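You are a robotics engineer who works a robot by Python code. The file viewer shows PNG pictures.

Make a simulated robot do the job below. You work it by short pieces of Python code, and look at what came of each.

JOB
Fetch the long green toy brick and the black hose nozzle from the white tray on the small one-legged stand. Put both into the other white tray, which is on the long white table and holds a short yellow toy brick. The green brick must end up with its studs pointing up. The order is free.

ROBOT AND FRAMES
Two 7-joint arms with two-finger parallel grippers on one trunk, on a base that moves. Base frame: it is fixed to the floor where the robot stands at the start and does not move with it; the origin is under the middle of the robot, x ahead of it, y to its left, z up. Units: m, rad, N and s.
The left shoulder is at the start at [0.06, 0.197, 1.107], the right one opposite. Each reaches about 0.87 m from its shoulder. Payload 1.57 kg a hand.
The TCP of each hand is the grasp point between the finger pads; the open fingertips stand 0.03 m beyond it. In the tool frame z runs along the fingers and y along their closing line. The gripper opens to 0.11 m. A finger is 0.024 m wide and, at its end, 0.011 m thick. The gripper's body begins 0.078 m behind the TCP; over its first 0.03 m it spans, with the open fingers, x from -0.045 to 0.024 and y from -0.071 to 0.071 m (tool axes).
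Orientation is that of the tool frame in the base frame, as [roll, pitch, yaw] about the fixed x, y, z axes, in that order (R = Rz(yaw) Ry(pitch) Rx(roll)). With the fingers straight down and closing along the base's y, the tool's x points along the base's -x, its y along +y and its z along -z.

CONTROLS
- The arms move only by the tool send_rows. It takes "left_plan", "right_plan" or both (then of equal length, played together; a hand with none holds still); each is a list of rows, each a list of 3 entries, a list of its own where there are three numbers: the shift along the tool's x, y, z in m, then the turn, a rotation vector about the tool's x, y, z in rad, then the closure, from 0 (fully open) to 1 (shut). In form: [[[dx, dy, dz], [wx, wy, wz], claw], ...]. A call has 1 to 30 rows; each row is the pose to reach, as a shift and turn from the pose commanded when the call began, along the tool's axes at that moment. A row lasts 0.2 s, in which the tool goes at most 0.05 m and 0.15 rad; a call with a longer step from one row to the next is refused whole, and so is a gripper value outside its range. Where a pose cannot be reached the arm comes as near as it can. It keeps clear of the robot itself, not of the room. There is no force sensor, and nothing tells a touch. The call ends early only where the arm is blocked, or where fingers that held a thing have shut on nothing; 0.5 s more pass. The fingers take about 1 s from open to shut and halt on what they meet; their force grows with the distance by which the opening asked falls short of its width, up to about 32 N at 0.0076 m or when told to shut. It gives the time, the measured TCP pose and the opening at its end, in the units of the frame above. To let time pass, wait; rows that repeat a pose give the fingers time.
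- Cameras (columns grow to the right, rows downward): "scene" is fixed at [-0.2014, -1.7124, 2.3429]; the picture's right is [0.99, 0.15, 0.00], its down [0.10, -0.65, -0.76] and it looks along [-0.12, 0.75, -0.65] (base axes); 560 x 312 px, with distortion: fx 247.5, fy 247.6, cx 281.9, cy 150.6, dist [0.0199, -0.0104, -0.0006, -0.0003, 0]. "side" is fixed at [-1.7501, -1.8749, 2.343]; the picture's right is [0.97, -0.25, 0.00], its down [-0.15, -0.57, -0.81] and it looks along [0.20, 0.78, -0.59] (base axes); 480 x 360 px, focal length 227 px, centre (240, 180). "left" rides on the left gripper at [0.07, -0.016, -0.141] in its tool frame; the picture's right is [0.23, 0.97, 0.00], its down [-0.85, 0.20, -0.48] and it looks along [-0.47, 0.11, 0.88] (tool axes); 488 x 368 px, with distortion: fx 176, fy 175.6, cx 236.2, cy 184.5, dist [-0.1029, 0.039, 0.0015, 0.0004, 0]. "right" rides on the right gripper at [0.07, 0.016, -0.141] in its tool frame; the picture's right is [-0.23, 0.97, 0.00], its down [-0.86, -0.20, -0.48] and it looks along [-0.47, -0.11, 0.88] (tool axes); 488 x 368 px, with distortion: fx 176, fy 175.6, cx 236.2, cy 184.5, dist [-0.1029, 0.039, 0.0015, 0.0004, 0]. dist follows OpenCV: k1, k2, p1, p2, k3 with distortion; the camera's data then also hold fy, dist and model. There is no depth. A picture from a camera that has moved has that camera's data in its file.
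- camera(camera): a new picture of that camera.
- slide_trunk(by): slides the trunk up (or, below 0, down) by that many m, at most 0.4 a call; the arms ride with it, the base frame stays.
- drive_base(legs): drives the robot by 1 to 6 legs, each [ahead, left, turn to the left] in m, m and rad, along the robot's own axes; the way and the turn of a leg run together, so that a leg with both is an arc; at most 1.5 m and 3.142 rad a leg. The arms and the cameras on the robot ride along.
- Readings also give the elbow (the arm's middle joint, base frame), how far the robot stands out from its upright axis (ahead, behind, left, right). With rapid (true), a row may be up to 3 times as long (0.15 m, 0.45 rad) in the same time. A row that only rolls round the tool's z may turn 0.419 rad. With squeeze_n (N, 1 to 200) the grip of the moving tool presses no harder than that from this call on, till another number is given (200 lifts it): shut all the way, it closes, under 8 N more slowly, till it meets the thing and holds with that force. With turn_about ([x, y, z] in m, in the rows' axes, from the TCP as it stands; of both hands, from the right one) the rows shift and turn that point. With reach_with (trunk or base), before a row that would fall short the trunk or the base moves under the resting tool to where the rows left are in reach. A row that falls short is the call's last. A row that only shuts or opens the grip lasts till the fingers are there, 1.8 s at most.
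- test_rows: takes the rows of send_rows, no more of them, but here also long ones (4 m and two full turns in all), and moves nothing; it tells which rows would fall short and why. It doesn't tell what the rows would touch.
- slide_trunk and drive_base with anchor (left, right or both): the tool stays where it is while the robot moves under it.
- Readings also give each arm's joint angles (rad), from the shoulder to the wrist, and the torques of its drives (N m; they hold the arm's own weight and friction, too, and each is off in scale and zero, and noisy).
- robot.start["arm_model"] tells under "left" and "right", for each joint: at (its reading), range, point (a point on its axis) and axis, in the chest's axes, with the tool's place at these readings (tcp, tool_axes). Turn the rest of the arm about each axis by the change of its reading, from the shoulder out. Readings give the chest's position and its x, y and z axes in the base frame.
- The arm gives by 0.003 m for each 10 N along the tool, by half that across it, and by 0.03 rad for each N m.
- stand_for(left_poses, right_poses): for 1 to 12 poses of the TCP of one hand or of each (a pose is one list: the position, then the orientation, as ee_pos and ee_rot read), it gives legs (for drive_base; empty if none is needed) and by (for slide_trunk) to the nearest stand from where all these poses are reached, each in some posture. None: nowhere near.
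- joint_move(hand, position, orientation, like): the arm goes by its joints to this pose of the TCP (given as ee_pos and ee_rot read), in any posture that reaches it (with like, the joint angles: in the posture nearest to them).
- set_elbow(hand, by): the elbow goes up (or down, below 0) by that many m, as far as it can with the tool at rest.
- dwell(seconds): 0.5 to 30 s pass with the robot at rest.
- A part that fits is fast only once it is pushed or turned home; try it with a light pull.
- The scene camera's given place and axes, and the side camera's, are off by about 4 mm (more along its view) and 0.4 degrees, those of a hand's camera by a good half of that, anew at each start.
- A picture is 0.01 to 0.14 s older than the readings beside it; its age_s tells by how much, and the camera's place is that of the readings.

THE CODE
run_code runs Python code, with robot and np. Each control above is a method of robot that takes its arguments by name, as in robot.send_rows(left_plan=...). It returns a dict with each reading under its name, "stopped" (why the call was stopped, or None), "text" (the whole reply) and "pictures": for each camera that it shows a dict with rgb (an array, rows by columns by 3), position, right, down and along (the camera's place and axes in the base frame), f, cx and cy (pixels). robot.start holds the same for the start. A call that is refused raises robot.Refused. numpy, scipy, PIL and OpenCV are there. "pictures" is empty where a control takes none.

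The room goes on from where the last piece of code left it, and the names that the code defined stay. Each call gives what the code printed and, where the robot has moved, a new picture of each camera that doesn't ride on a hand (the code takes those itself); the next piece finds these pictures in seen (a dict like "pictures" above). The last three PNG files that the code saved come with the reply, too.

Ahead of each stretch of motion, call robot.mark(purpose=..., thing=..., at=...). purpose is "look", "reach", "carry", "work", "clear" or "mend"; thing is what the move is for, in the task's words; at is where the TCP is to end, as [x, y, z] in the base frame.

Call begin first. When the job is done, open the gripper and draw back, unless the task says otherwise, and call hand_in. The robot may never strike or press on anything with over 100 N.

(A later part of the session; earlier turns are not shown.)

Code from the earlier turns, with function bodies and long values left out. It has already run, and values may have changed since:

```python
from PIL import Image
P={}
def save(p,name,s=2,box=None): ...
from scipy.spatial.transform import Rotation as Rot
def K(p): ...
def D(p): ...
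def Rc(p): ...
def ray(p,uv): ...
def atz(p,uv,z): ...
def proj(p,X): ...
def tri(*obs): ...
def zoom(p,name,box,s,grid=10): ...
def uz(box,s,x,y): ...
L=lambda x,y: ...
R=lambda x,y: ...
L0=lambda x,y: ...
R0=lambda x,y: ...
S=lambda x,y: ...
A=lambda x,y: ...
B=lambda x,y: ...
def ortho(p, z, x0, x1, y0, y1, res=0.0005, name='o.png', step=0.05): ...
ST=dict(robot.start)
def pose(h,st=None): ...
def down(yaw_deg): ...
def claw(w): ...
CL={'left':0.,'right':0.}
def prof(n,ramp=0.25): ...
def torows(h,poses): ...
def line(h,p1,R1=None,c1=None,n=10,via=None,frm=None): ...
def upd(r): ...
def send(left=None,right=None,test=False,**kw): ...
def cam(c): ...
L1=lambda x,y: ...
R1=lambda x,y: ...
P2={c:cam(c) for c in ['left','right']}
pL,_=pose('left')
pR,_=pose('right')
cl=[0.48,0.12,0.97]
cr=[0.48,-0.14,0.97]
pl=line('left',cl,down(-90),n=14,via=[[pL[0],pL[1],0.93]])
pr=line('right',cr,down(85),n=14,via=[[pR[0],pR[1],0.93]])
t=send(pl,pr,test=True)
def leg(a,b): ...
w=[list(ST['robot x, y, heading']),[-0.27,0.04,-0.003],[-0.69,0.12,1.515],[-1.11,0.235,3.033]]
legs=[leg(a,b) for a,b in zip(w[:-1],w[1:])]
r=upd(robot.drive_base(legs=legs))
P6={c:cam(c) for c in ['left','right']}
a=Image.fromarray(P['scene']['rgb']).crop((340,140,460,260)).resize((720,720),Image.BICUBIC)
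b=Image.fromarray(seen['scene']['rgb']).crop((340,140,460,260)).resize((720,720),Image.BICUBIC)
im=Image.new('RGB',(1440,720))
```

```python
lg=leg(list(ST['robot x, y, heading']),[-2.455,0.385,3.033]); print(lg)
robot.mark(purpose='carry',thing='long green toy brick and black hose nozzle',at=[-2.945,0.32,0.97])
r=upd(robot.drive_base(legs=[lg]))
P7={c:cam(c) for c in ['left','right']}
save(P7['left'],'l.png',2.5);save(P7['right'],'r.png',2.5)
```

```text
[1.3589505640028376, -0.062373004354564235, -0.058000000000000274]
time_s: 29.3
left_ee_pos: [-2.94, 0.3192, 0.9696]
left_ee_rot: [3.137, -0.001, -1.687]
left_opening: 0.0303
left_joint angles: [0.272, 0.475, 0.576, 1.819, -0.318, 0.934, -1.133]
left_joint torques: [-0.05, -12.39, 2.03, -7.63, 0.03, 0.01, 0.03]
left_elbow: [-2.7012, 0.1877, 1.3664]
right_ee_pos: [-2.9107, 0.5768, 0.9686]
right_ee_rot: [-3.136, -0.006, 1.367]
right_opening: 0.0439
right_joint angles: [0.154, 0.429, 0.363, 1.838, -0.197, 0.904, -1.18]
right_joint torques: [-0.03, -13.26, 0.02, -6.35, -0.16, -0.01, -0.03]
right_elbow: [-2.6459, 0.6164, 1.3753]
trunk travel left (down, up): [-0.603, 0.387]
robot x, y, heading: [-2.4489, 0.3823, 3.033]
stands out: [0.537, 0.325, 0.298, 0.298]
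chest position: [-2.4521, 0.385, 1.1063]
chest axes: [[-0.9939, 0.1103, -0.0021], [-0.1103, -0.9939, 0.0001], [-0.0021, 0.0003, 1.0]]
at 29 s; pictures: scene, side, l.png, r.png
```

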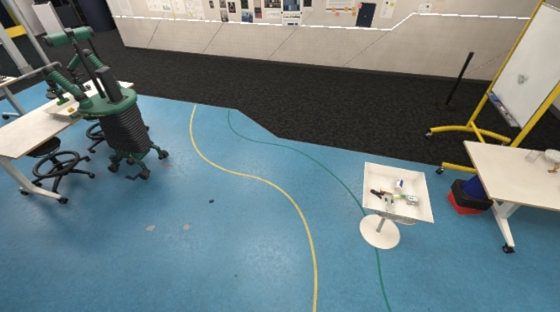

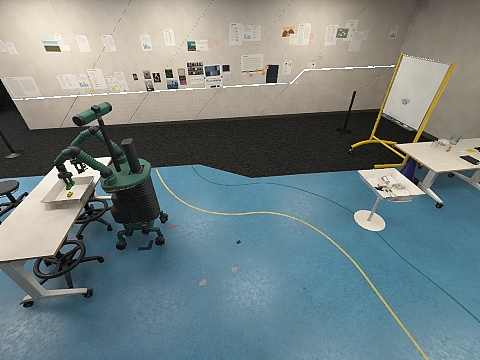

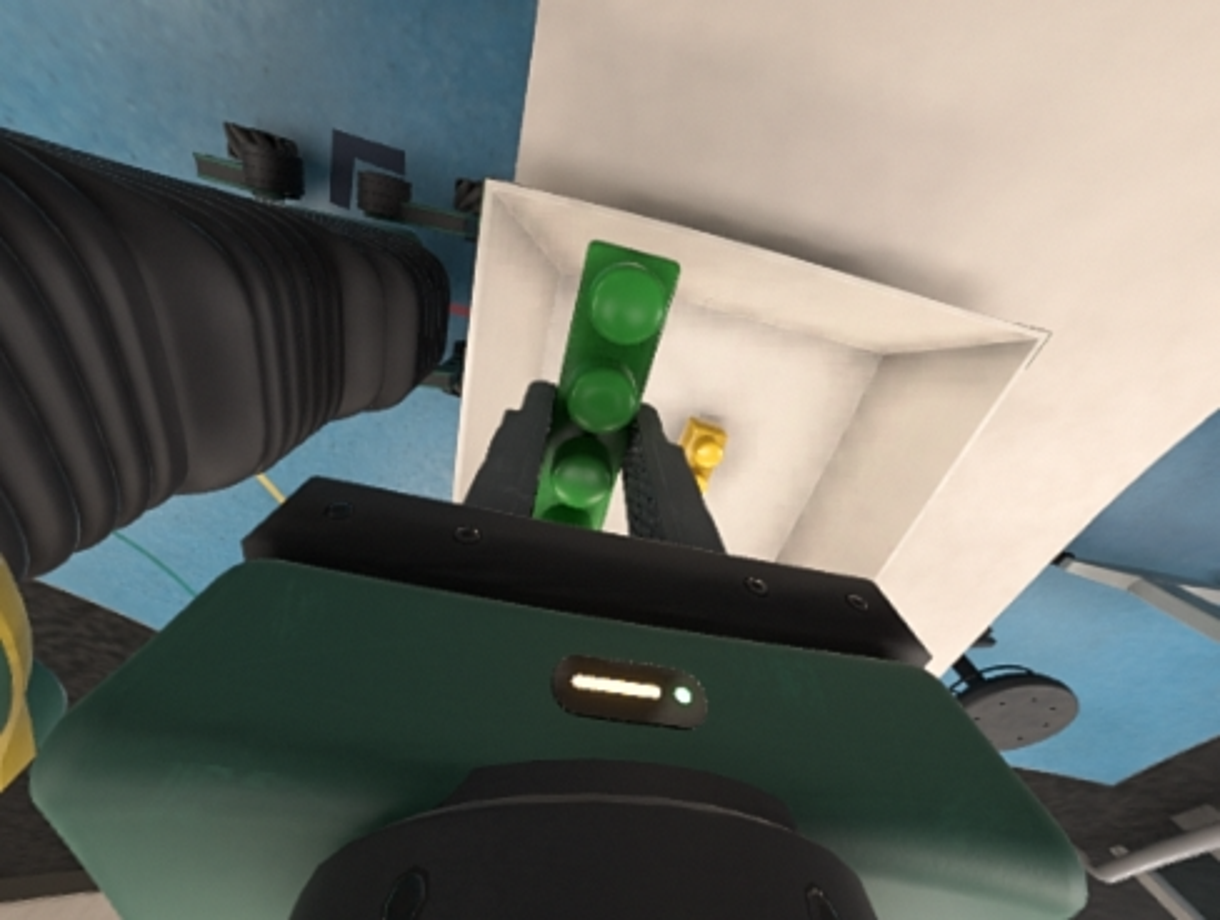

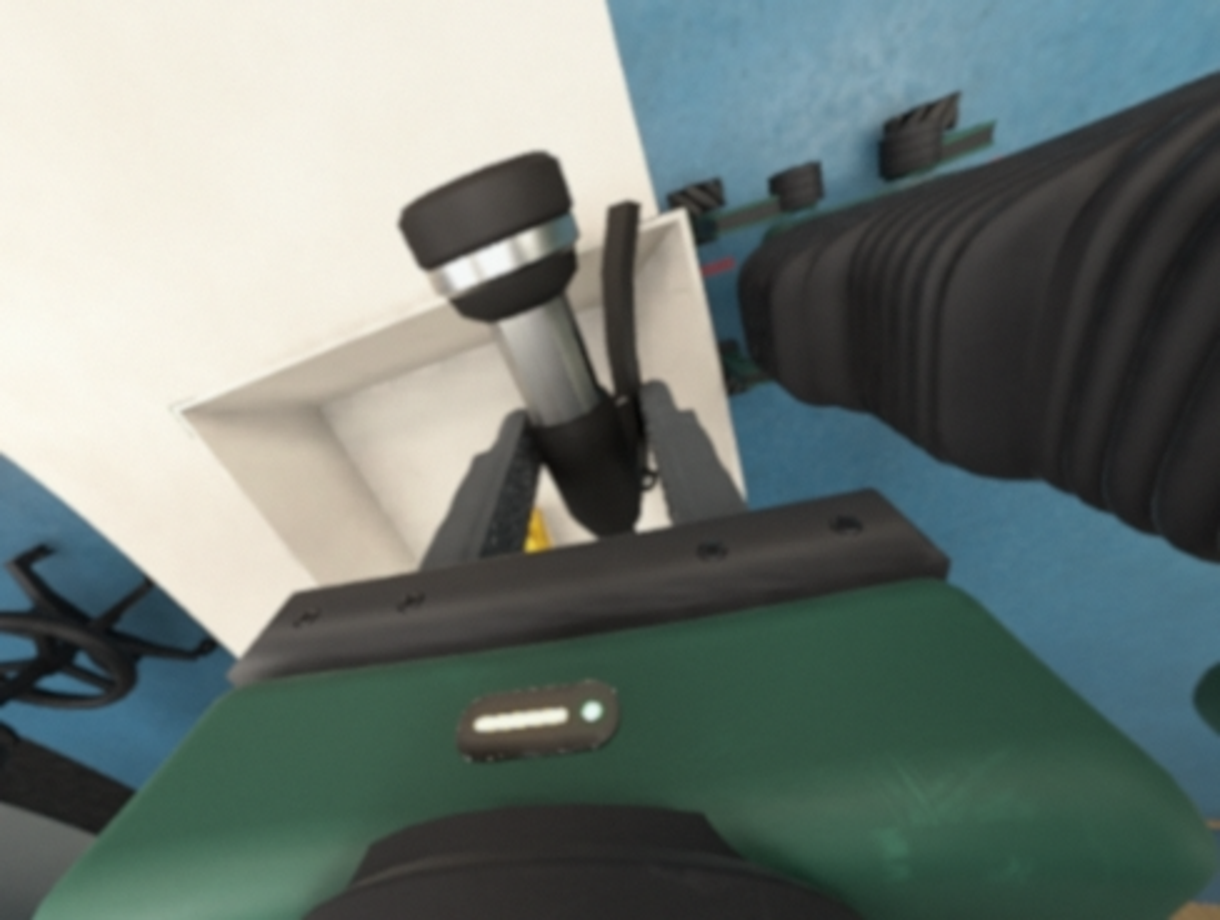

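```python
bx,by,bh=ST['robot x, y, heading']; RB=Rot.from_euler('z',bh)
loc=lambda X:RB.inv().apply(np.array(X)-[bx,by,0]); wor=lambda x:RB.apply(x)+[bx,by,0]
L7=lambda x,y:(P7['left'],uz((0,0),2.5,x,y)); R7=lambda x,y:(P7['right'],uz((0,0),2.5,x,y))
for n,o in [('rim nl',(L7(485,180),A(418,334),B(480,355))),('rim fl',(L7(1051,333),A(258,309),B(243,373))),('rim nr',(R7(686,208),A(584,230),B(565,218))),('rim fr',(R7(168,408),A(441,205),B(361,230))),('floor fr',(R7(320,405),A(460,250),B(391,274)))]:
    X,e=tri(*o); print(n,loc(X),e)
for z in (0.82,0.835,0.85):
    print(z,'near edge',[loc(atz(*o,z))[:2] for o in (L7(485,180),L7(453,500),R7(747,498),R7(686,208))])
    print(z,'far inner edge',[loc(atz(*o,z))[:2] for o in (L7(1040,338),L7(872,578),R7(317,583),R7(181,411))])
for z in (0.745,0.76,0.775):
    print(z,'floor',[loc(atz(*o,z))[:2] for o in (L7(560,273),L7(882,354),L7(777,558),R7(415,562),R7(320,405))])
print('yellow stud',loc(atz(*L7(708,453),0.80)),loc(atz(*L7(692,419),0.784)),loc(atz(*L7(728,430),0.784)))
zoom(P7['left'],'l.png',(180,60,430,240),5)
```

```text
rim nl [0.4079 0.1993 0.8363] [0.0041, 0.0063, 0.0093]
rim fl [0.7778 0.2    0.8337] [0.0046, 0.0018, 0.0031]
rim nr [ 0.4122 -0.199   0.8409] [0.0104, 0.006, 0.007]
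rim fr [ 0.7803 -0.2058  0.8392] [0.0062, 0.006, 0.0007]
floor fr [ 0.7331 -0.1591  0.7654] [0.0099, 0.0059, 0.0054]
0.82 near edge [array([0.4003, 0.1988]), array([ 0.4006, -0.025 ]), array([0.4012, 0.0057]), array([ 0.4011, -0.2064])]
0.82 far inner edge [array([0.7812, 0.1954]), array([ 0.7791, -0.0305]), array([ 0.7888, -0.0232]), array([ 0.786 , -0.2028])]
0.835 near edge [array([0.4037, 0.1981]), array([ 0.4039, -0.0141]), array([ 0.404 , -0.0056]), array([ 0.404 , -0.2066])]
0.835 far inner edge [array([0.7647, 0.1949]), array([ 0.7628, -0.0193]), array([ 0.7715, -0.0329]), array([ 0.7689, -0.2032])]
0.85 near edge [array([0.407 , 0.1974]), array([ 0.4073, -0.0032]), array([ 0.4069, -0.0168]), array([ 0.4068, -0.2068])]
0.85 far inner edge [array([0.7483, 0.1944]), array([ 0.7465, -0.0081]), array([ 0.7543, -0.0426]), array([ 0.7517, -0.2036])]
0.745 floor [array([0.449 , 0.1503]), array([0.7318, 0.1516]), array([ 0.7346, -0.0806]), array([0.7446, 0.0319]), array([ 0.7369, -0.16  ])]
0.76 floor [array([0.4496, 0.1518]), array([0.7208, 0.153 ]), array([ 0.7235, -0.0697]), array([0.7327, 0.0219]), array([ 0.7254, -0.1621])]
0.775 floor [array([0.4503, 0.1532]), array([0.7098, 0.1544]), array([ 0.7124, -0.0587]), array([0.7208, 0.0119]), array([ 0.7138, -0.1642])]
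yellow stud [0.5916 0.0497 0.8   ] [0.5749 0.0691 0.784 ] [0.6071 0.0665 0.784 ]
at 29 s; pictures: l.png
```

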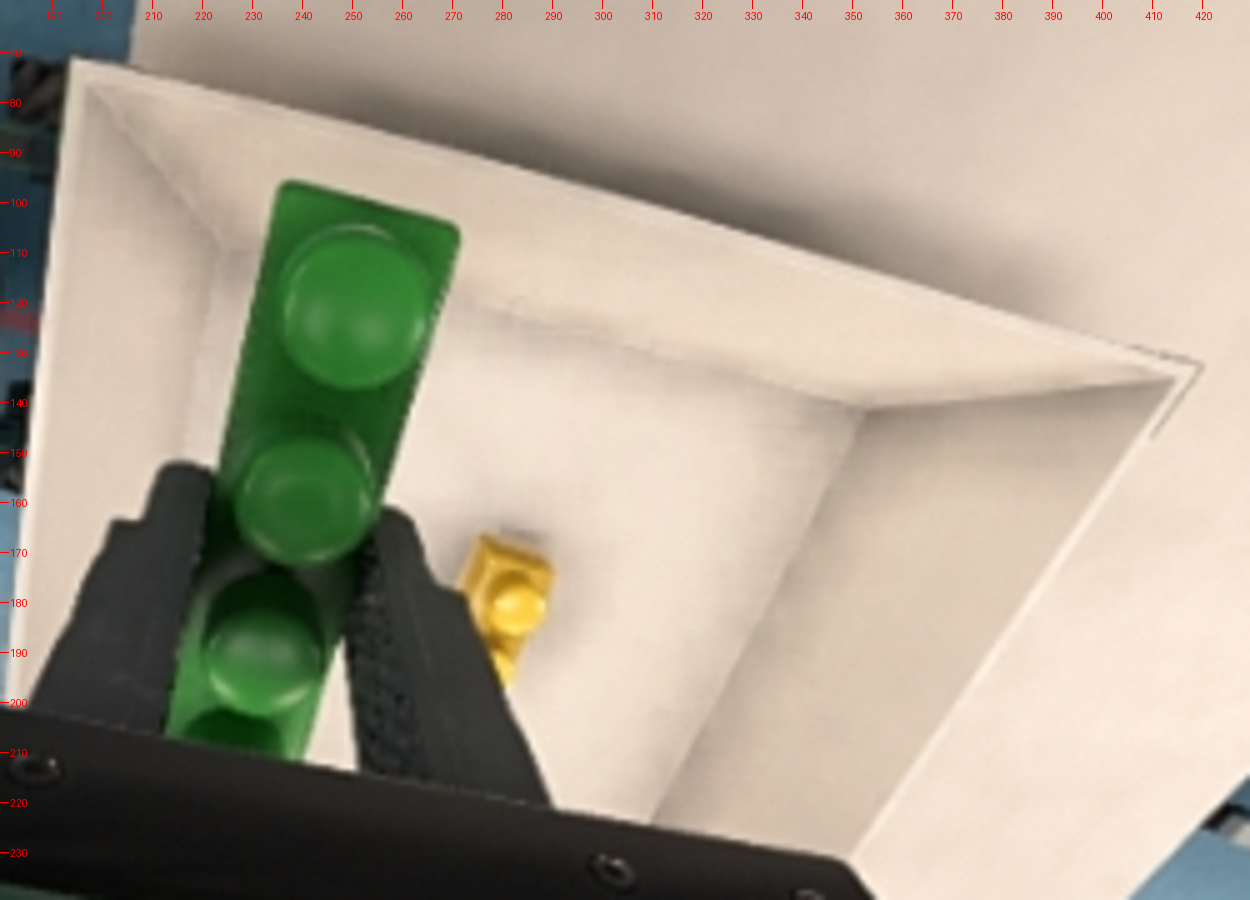

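```python
hd=np.degrees(bh)
pl=line('left',wor([0.512,0.07,0.85]),down(hd-90),n=11,via=[wor([0.512,0.07,0.95])])
pr=line('right',wor([0.655,-0.045,0.85]),down(hd+85),n=11,via=[wor([0.645,-0.045,0.97])])
t=send(pl+line('left',wor([0.512,0.07,0.79]),n=4,frm=pl[-1]),pr+line('right',wor([0.655,-0.045,0.79]),n=4,frm=pr[-1]),test=True)
if 'every row' in t['text']:
    robot.mark(purpose='carry',thing='long green toy brick and black hose nozzle',at=wor([0.512,0.07,0.85]).tolist())
    r=send(pl,pr)
    P8={c:cam(c) for c in ['left','right']}
    save(P8['left'],'l.png',2.5);save(P8['right'],'r.png',2.5)
    print(loc(pose('left')[0]),loc(pose('right')[0]))
```

```text
every row is in reach
time_s: 32.0
left_ee_pos: [-2.9669, 0.3675, 0.8491]
left_ee_rot: [-3.138, -0.001, -1.679]
left_opening: 0.0303
left_joint angles: [0.056, 0.808, 0.443, 1.691, -0.475, 0.75, -0.948]
left_joint torques: [0.91, -17.38, 3.04, -6.76, 0.2, 0.23, 0.06]
left_elbow: [-2.7779, 0.2256, 1.2985]
right_ee_pos: [-3.0955, 0.497, 0.8483]
right_ee_rot: [-3.141, -0.003, 1.377]
right_opening: 0.044
right_joint angles: [-0.168, 1.29, 0.298, 0.63, -0.305, 1.244, -1.134]
right_joint torques: [0.01, -22.55, 0.27, -6.72, -0.15, 0.1, 0.03]
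right_elbow: [-2.7949, 0.5584, 1.1618]
left joints allow a turn about the tool's z of: [2.443, -3.316]
right joints allow a turn about the tool's z of: [4.363, -1.92]
trunk travel left (down, up): [-0.603, 0.387]
robot x, y, heading: [-2.4487, 0.3823, 3.033]
stands out: [0.713, 0.325, 0.298, 0.298]
chest position: [-2.4542, 0.3853, 1.1069]
chest axes: [[-0.9939, 0.1103, -0.0034], [-0.1103, -0.9939, -0.0002], [-0.0034, 0.0002, 1.0]]
[0.5133 0.0709 0.8491] [ 0.6552 -0.0439  0.8483]
at 32 s; pictures: scene, side, l.png, r.png
```

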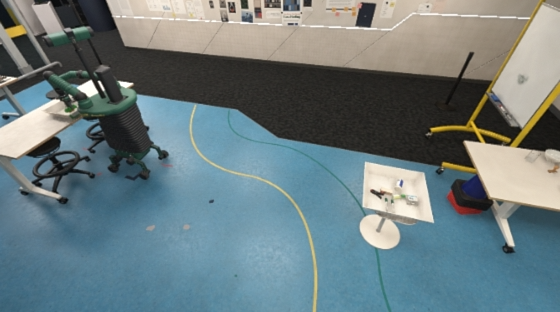

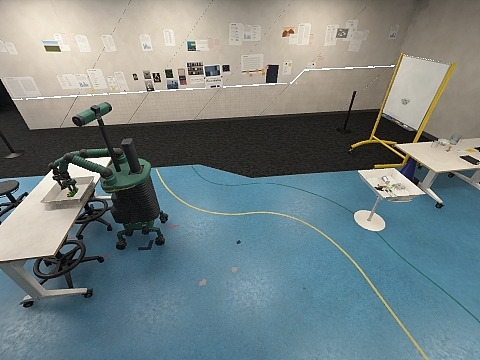

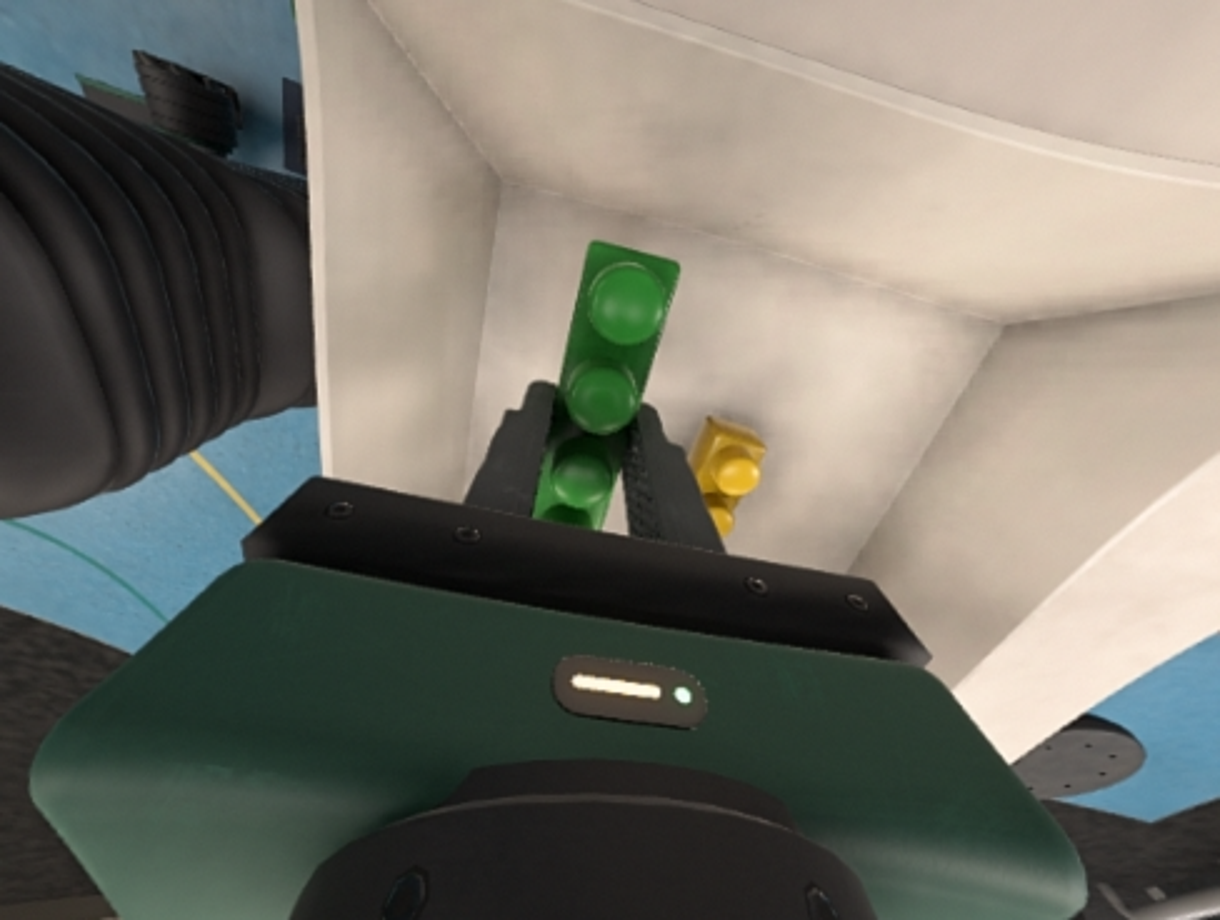

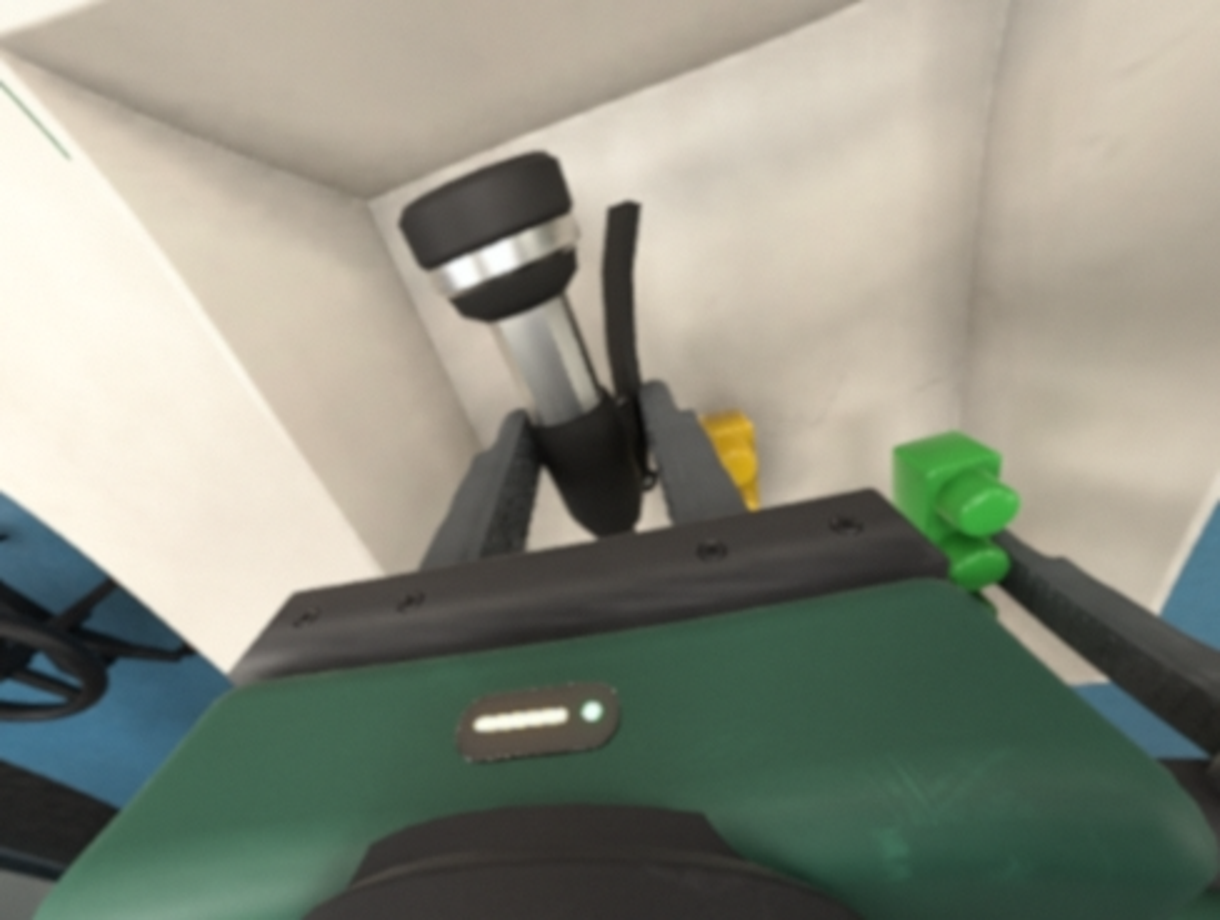

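```python
L8=lambda x,y:(P8['left'],uz((0,0),2.5,x,y)); R8=lambda x,y:(P8['right'],uz((0,0),2.5,x,y))
for n,o in [('floor fr',(R7(320,405),R8(368,202))),('floor fl',(L7(882,354),L8(1003,325))),('floor nl',(L7(560,273),L8(502,180))),('stud1',(L7(708,453),L8(738,477))),('stud2',(L8(716,522),R8(736,466))),('rim fr',(R7(181,411),R8(-5,42)))]:
    X,e=tri(*o); print(n,loc(X),e)
for z in (0.75,0.76,0.77):
    print(z,'near',[loc(atz(*o,z))[:2] for o in (L8(502,180),L8(467,470),R8(961,420),R8(1008,10))])
    print(z,'far',[loc(atz(*o,z))[:2] for o in (L8(1003,325),L8(848,570),R8(482,447),R8(368,202))])
# source floor from grasp pictures, for the same offset
L2=lambda x,y:(P2['left'],uz((0,0),2,x,y)); R2=lambda x,y:(P2['right'],uz((0,0),2,x,y))
print('src nl',tri(L2(195,80),L1(378,170),L0(660,217)),'src fl',tri(L2(985,297),L1(975,330)),'src fr',tri(R2(140,224),R1(318,243),L0(234,431)))
zoom(P8['left'],'l.png',(260,150,330,230),12,5);zoom(P8['right'],'r.png',(270,150,420,240),8,5)
```

```text
floor fr [ 0.7322 -0.1613  0.7518] [0.0006, 0.0006]
floor fl [0.7264 0.1527 0.7517] [0.0007, 0.0007]
floor nl [0.4503 0.1526 0.7628] [0.0008, 0.0008]
stud1 [0.5923 0.0493 0.7983] [0.0004, 0.0004]
stud2 [0.5965 0.0148 0.7891] [0.0001, 0.0001]
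rim fr [ 0.7714 -0.2031  0.8328] [0.0, 0.0]
0.75 near [array([0.4484, 0.1538]), array([ 0.4494, -0.008 ]), array([0.4476, 0.0516]), array([ 0.4483, -0.1382])]
0.75 far [array([0.7274, 0.1533]), array([ 0.7302, -0.0297]), array([ 0.735 , -0.0213]), array([ 0.7334, -0.1621])]
0.76 near [array([0.4503, 0.1533]), array([ 0.4513, -0.0017]), array([0.4554, 0.0447]), array([ 0.456 , -0.1372])]
0.76 far [array([0.7177, 0.1529]), array([ 0.7203, -0.0225]), array([ 0.7308, -0.0252]), array([ 0.7293, -0.1601])]
0.77 near [array([0.4523, 0.1528]), array([0.4532, 0.0046]), array([0.4632, 0.0378]), array([ 0.4638, -0.1362])]
0.77 far [array([0.7079, 0.1524]), array([ 0.7104, -0.0153]), array([ 0.7265, -0.029 ]), array([ 0.7251, -0.158 ])]
src nl (array([0.3487, 0.0014, 0.6478]), [0.0025, 0.0014, 0.0013]) src fl (array([ 0.7329, -0.0495,  0.6593]), [0.0027, 0.0027]) src fr (array([ 0.6906, -0.4598,  0.6556]), [0.0006, 0.0022, 0.0027])
at 32 s; pictures: l.png, r.png
```

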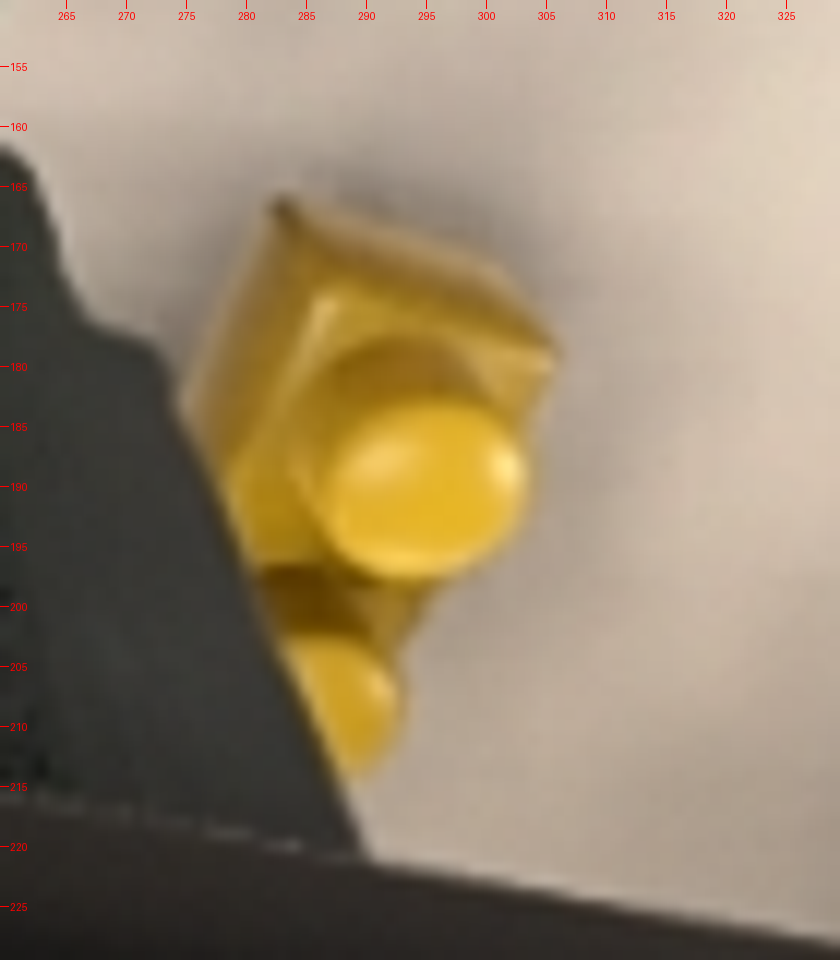

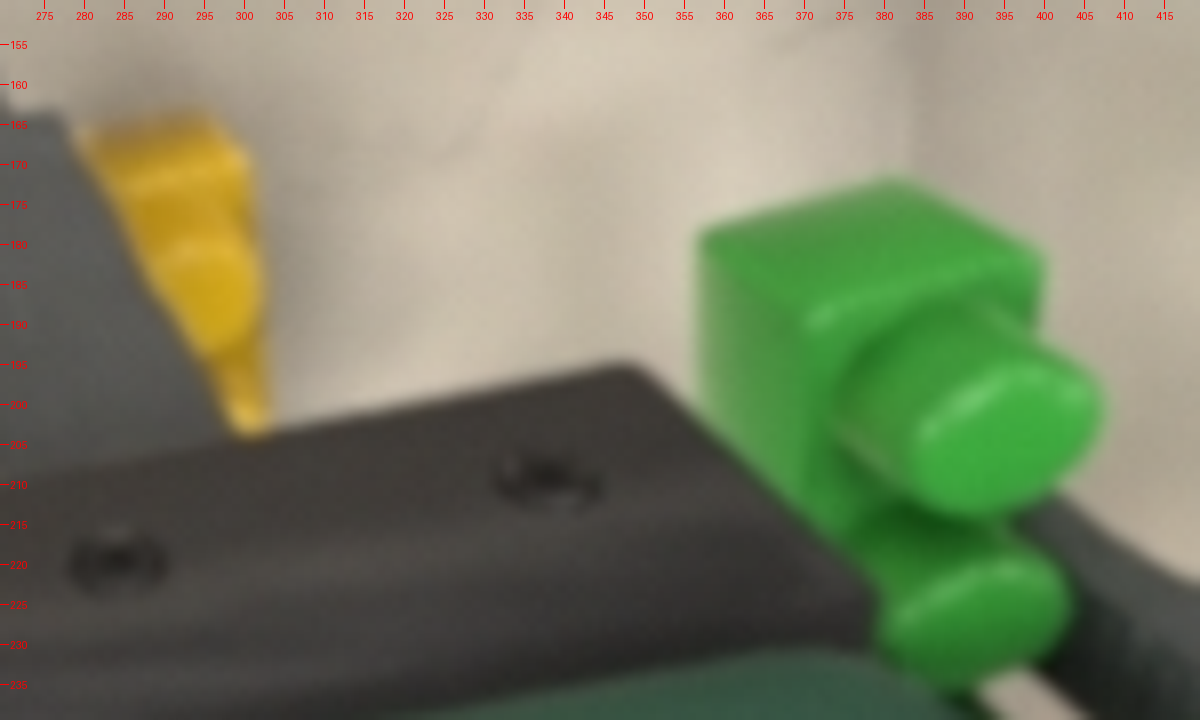

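```python
tl=wor([0.513,0.07,0.786]); tr=wor([0.657,-0.044,0.785])
robot.mark(purpose='carry',thing='long green toy brick and black hose nozzle',at=tl.tolist())
r=send(line('left',tl,n=7),line('right',tr,n=7))
P9={c:cam(c) for c in ['left','right']}
save(P9['left'],'l.png',2.5);save(P9['right'],'r.png',2.5)
print(loc(pose('left')[0]),loc(pose('right')[0]))
```

```text
time_s: 33.8
left_ee_pos: [-2.9646, 0.3691, 0.7892]
left_ee_rot: [-3.141, 0.004, -1.68]
left_opening: 0.0303
left_joint angles: [0.012, 0.944, 0.382, 1.658, -0.525, 0.641, -0.916]
left_joint torques: [-0.42, -13.77, 2.41, -3.31, 0.2, 0.05, -0.06]
left_elbow: [-2.8023, 0.2323, 1.2657]
right_ee_pos: [-3.0967, 0.4963, 0.7901]
right_ee_rot: [-3.136, -0.004, 1.376]
right_opening: 0.0439
right_joint angles: [-0.188, 1.45, 0.286, 0.497, -0.311, 1.211, -1.152]
right_joint torques: [-0.28, -17.93, -0.09, -4.78, 0.04, 0.02, -0.01]
right_elbow: [-2.7972, 0.5549, 1.1132]
left joints allow a turn about the tool's z of: [2.443, -3.142]
right joints allow a turn about the tool's z of: [4.363, -1.92]
trunk travel left (down, up): [-0.603, 0.387]
robot x, y, heading: [-2.4487, 0.3823, 3.033]
stands out: [0.714, 0.325, 0.298, 0.298]
chest position: [-2.4514, 0.3847, 1.1062]
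chest axes: [[-0.9939, 0.1103, -0.0018], [-0.1103, -0.9939, -0.0003], [-0.0019, -0.0001, 1.0]]
[0.5112 0.069  0.7892] [ 0.6563 -0.0431  0.7901]
at 34 s; pictures: scene, side, l.png, r.png
```

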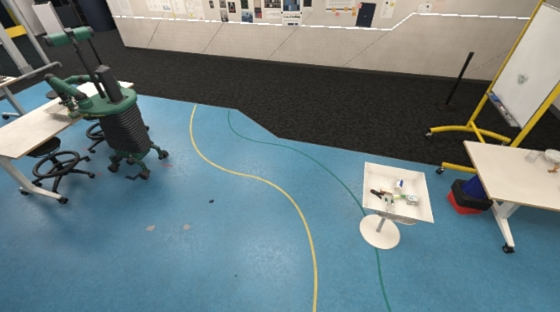

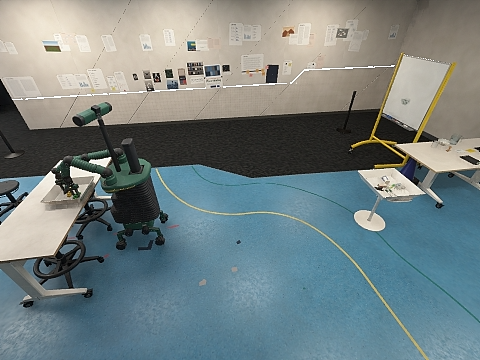

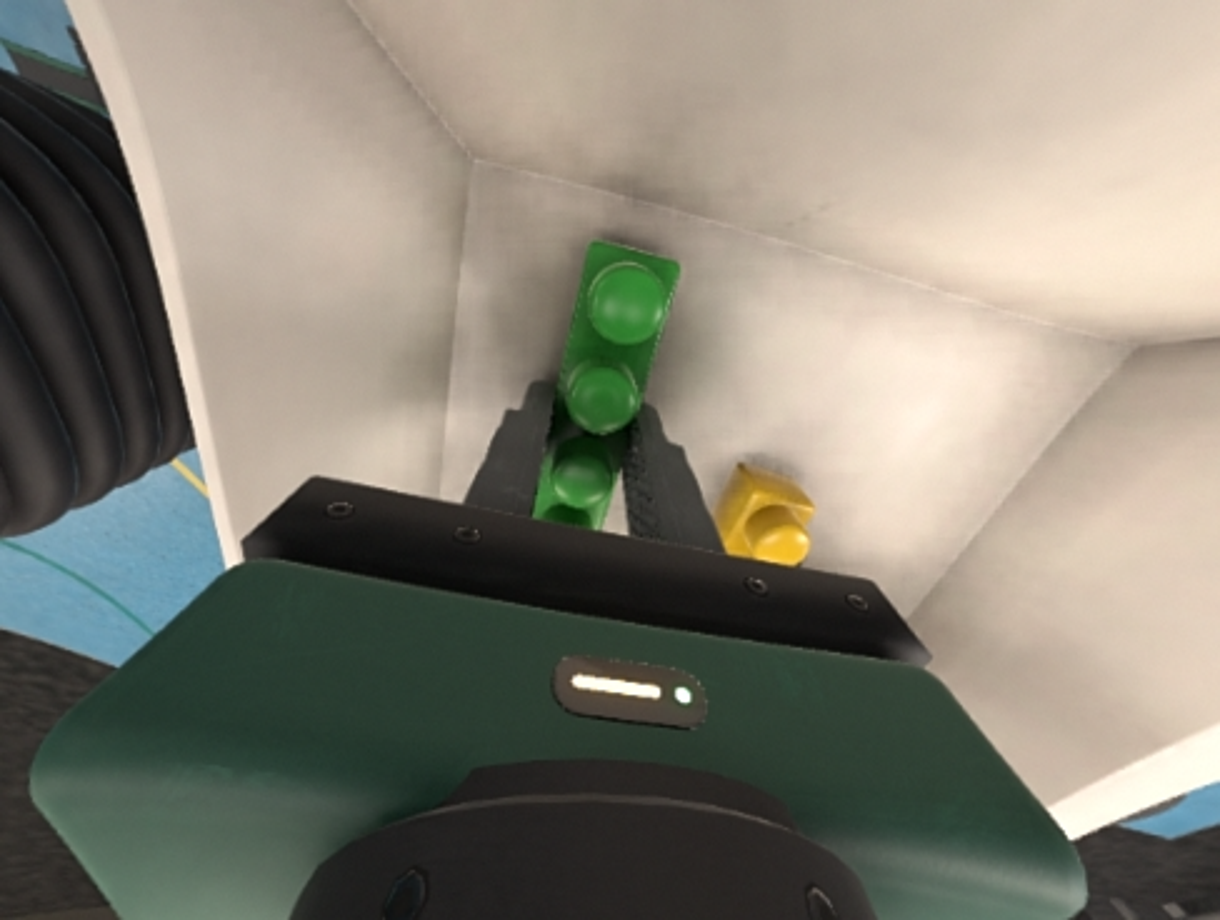

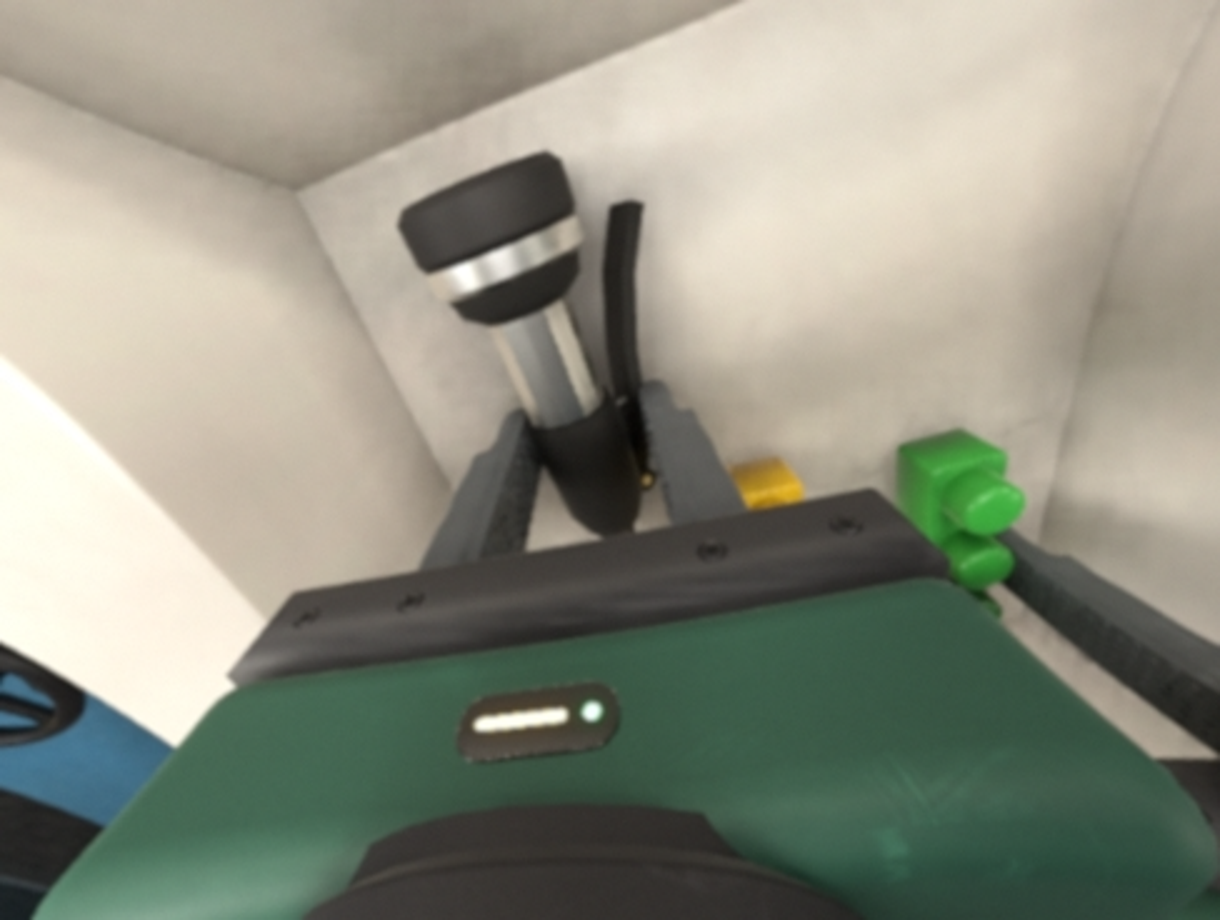

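```python
el=wor([0.48,0.12,0.98]); er=wor([0.55,-0.13,0.98])
robot.mark(purpose='clear',thing='long green toy brick and black hose nozzle',at=el.tolist())
r=upd(robot.send_rows(left_plan=[[[0,0,-0.001*(i+1)],[0,0,0],claw(0.056)] for i in range(3)],right_plan=[[[0,0,-0.0013*(i+1)],[0,0,0],claw(0.072)] for i in range(3)]))
CL['left']=claw(0.056);CL['right']=claw(0.072)
if r['left_opening']>0.05 and r['right_opening']>0.066:
    pL,_=pose('left');pR,_=pose('right')
    pl=line('left',el,n=11,via=[pL+[0,0,0.09],pL+[0,0,0.17]]); pr=line('right',er,n=11,via=[pR+[0,0,0.09],pR+[0,0,0.17]])
    f=lambda pp:[(p,R_,c*float(np.clip((0.975-p[2])/0.095,0,1))) for p,R_,c in pp]
    r=send(f(pl),f(pr))
P10={c:cam(c) for c in ['left','right']}
save(P10['left'],'l.png',2.5);save(P10['right'],'r.png',2.5)
```

```text
time_s: 35.5
left_ee_pos: [-2.965, 0.3692, 0.7902]
left_ee_rot: [-3.139, 0.006, -1.68]
left_opening: 0.0555
left_joint angles: [0.014, 0.939, 0.384, 1.663, -0.522, 0.641, -0.916]
left_joint torques: [-0.09, -17.14, 2.25, -5.37, 0.07, 0.05, 0.0]
left_elbow: [-2.7997, 0.235, 1.2659]
right_ee_pos: [-3.0973, 0.4974, 0.7915]
right_ee_rot: [3.141, 0.005, 1.376]
right_opening: 0.0718
right_joint angles: [-0.18, 1.431, 0.29, 0.534, -0.307, 1.196, -1.152]
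right_joint torques: [0.09, -21.18, -0.14, -5.84, -0.06, 0.07, 0.03]
right_elbow: [-2.7969, 0.5549, 1.1189]
left joints allow a turn about the tool's z of: [2.443, -3.142]
right joints allow a turn about the tool's z of: [4.363, -1.92]
trunk travel left (down, up): [-0.603, 0.387]
robot x, y, heading: [-2.4487, 0.3823, 3.033]
stands out: [0.714, 0.325, 0.298, 0.298]
chest position: [-2.4527, 0.3839, 1.1068]
chest axes: [[-0.9939, 0.1103, -0.0032], [-0.1103, -0.9939, -0.0002], [-0.0032, 0.0001, 1.0]]
time_s: 38.8
left_ee_pos: [-2.9375, 0.3168, 0.9807]
left_ee_rot: [3.141, 0.003, -1.68]
left_opening: 0.1094
left_joint angles: [0.276, 0.445, 0.569, 1.82, -0.286, 0.955, -1.154]
left_joint torques: [0.75, -12.71, 1.95, -7.26, 0.1, 0.11, 0.06]
left_elbow: [-2.6917, 0.1864, 1.3741]
right_ee_pos: [-2.9822, 0.5697, 0.9809]
right_ee_rot: [3.14, -0.001, 1.377]
right_opening: 0.1099
right_joint angles: [0.087, 0.62, 0.34, 1.477, -0.22, 1.082, -1.19]
right_joint torques: [-0.44, -15.62, 0.13, -6.34, -0.19, 0.09, -0.01]
right_elbow: [-2.6907, 0.6142, 1.3399]
left joints allow a turn about the tool's z of: [2.443, -4.538]
right joints allow a turn about the tool's z of: [4.363, -2.269]
trunk travel left (down, up): [-0.603, 0.387]
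robot x, y, heading: [-2.4486, 0.3823, 3.033]
stands out: [0.622, 0.325, 0.298, 0.298]
chest position: [-2.4516, 0.385, 1.1063]
chest axes: [[-0.9939, 0.1103, -0.0026], [-0.1103, -0.9939, 0.0], [-0.0025, 0.0003, 1.0]]
at 39 s; pictures: scene, side, l.png, r.png
```

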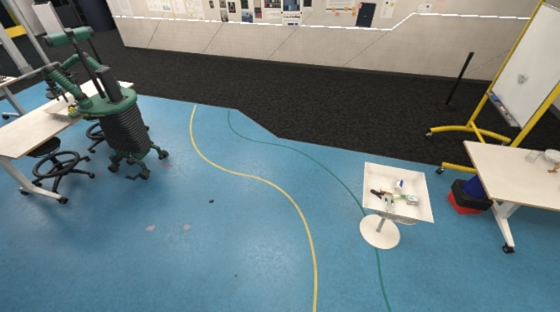

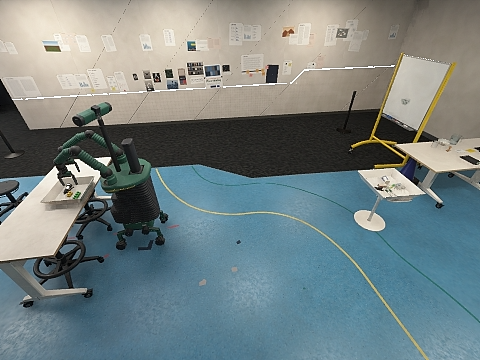

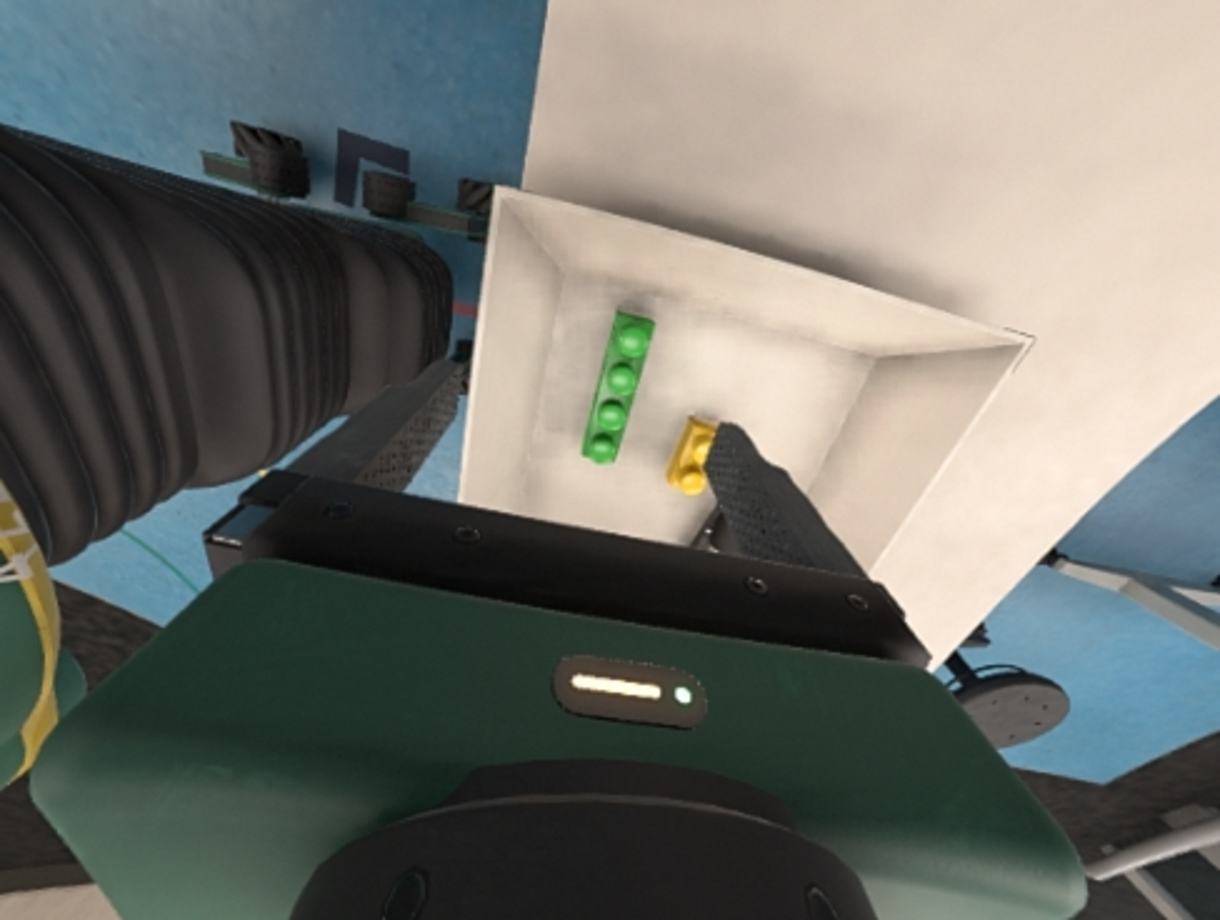

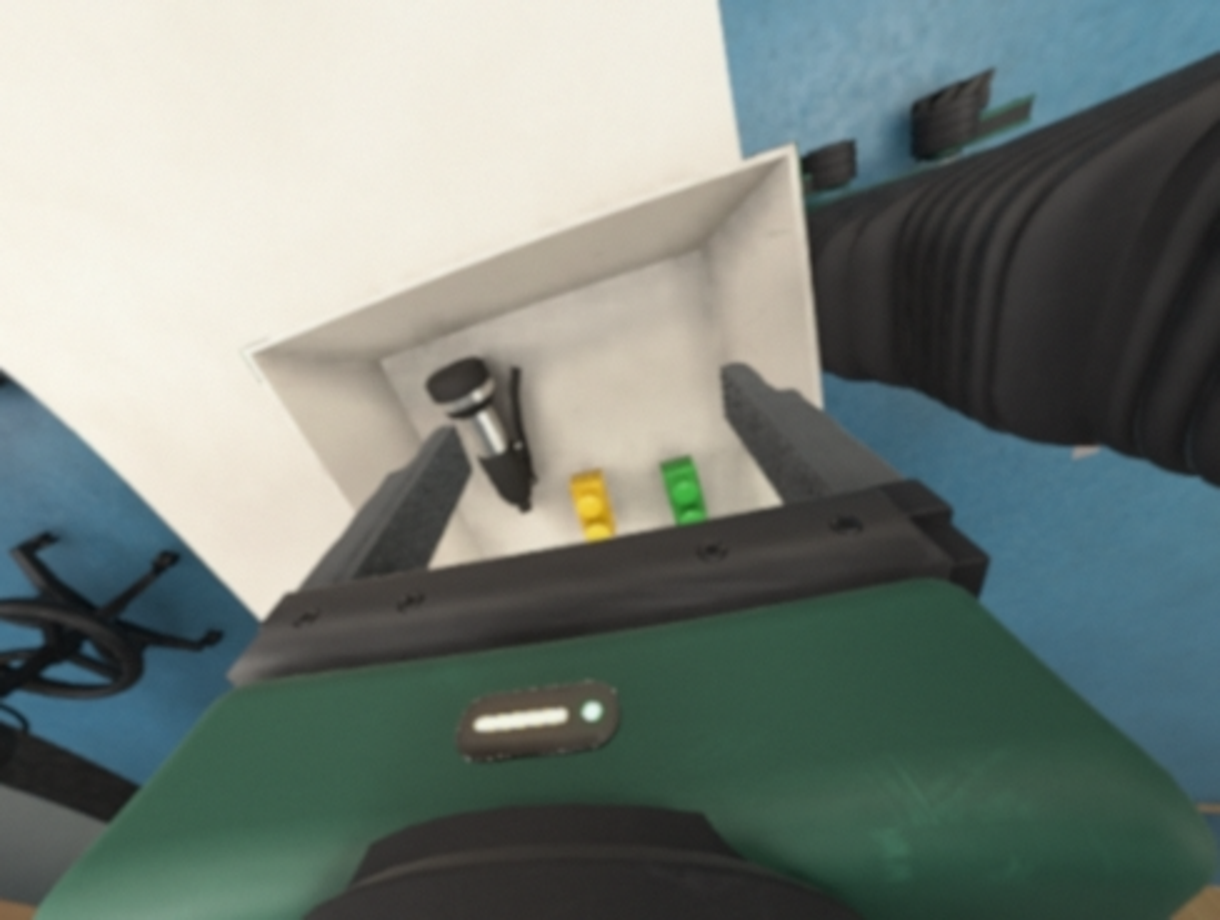

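Request:
hand_in()

```text
Handed in.
```

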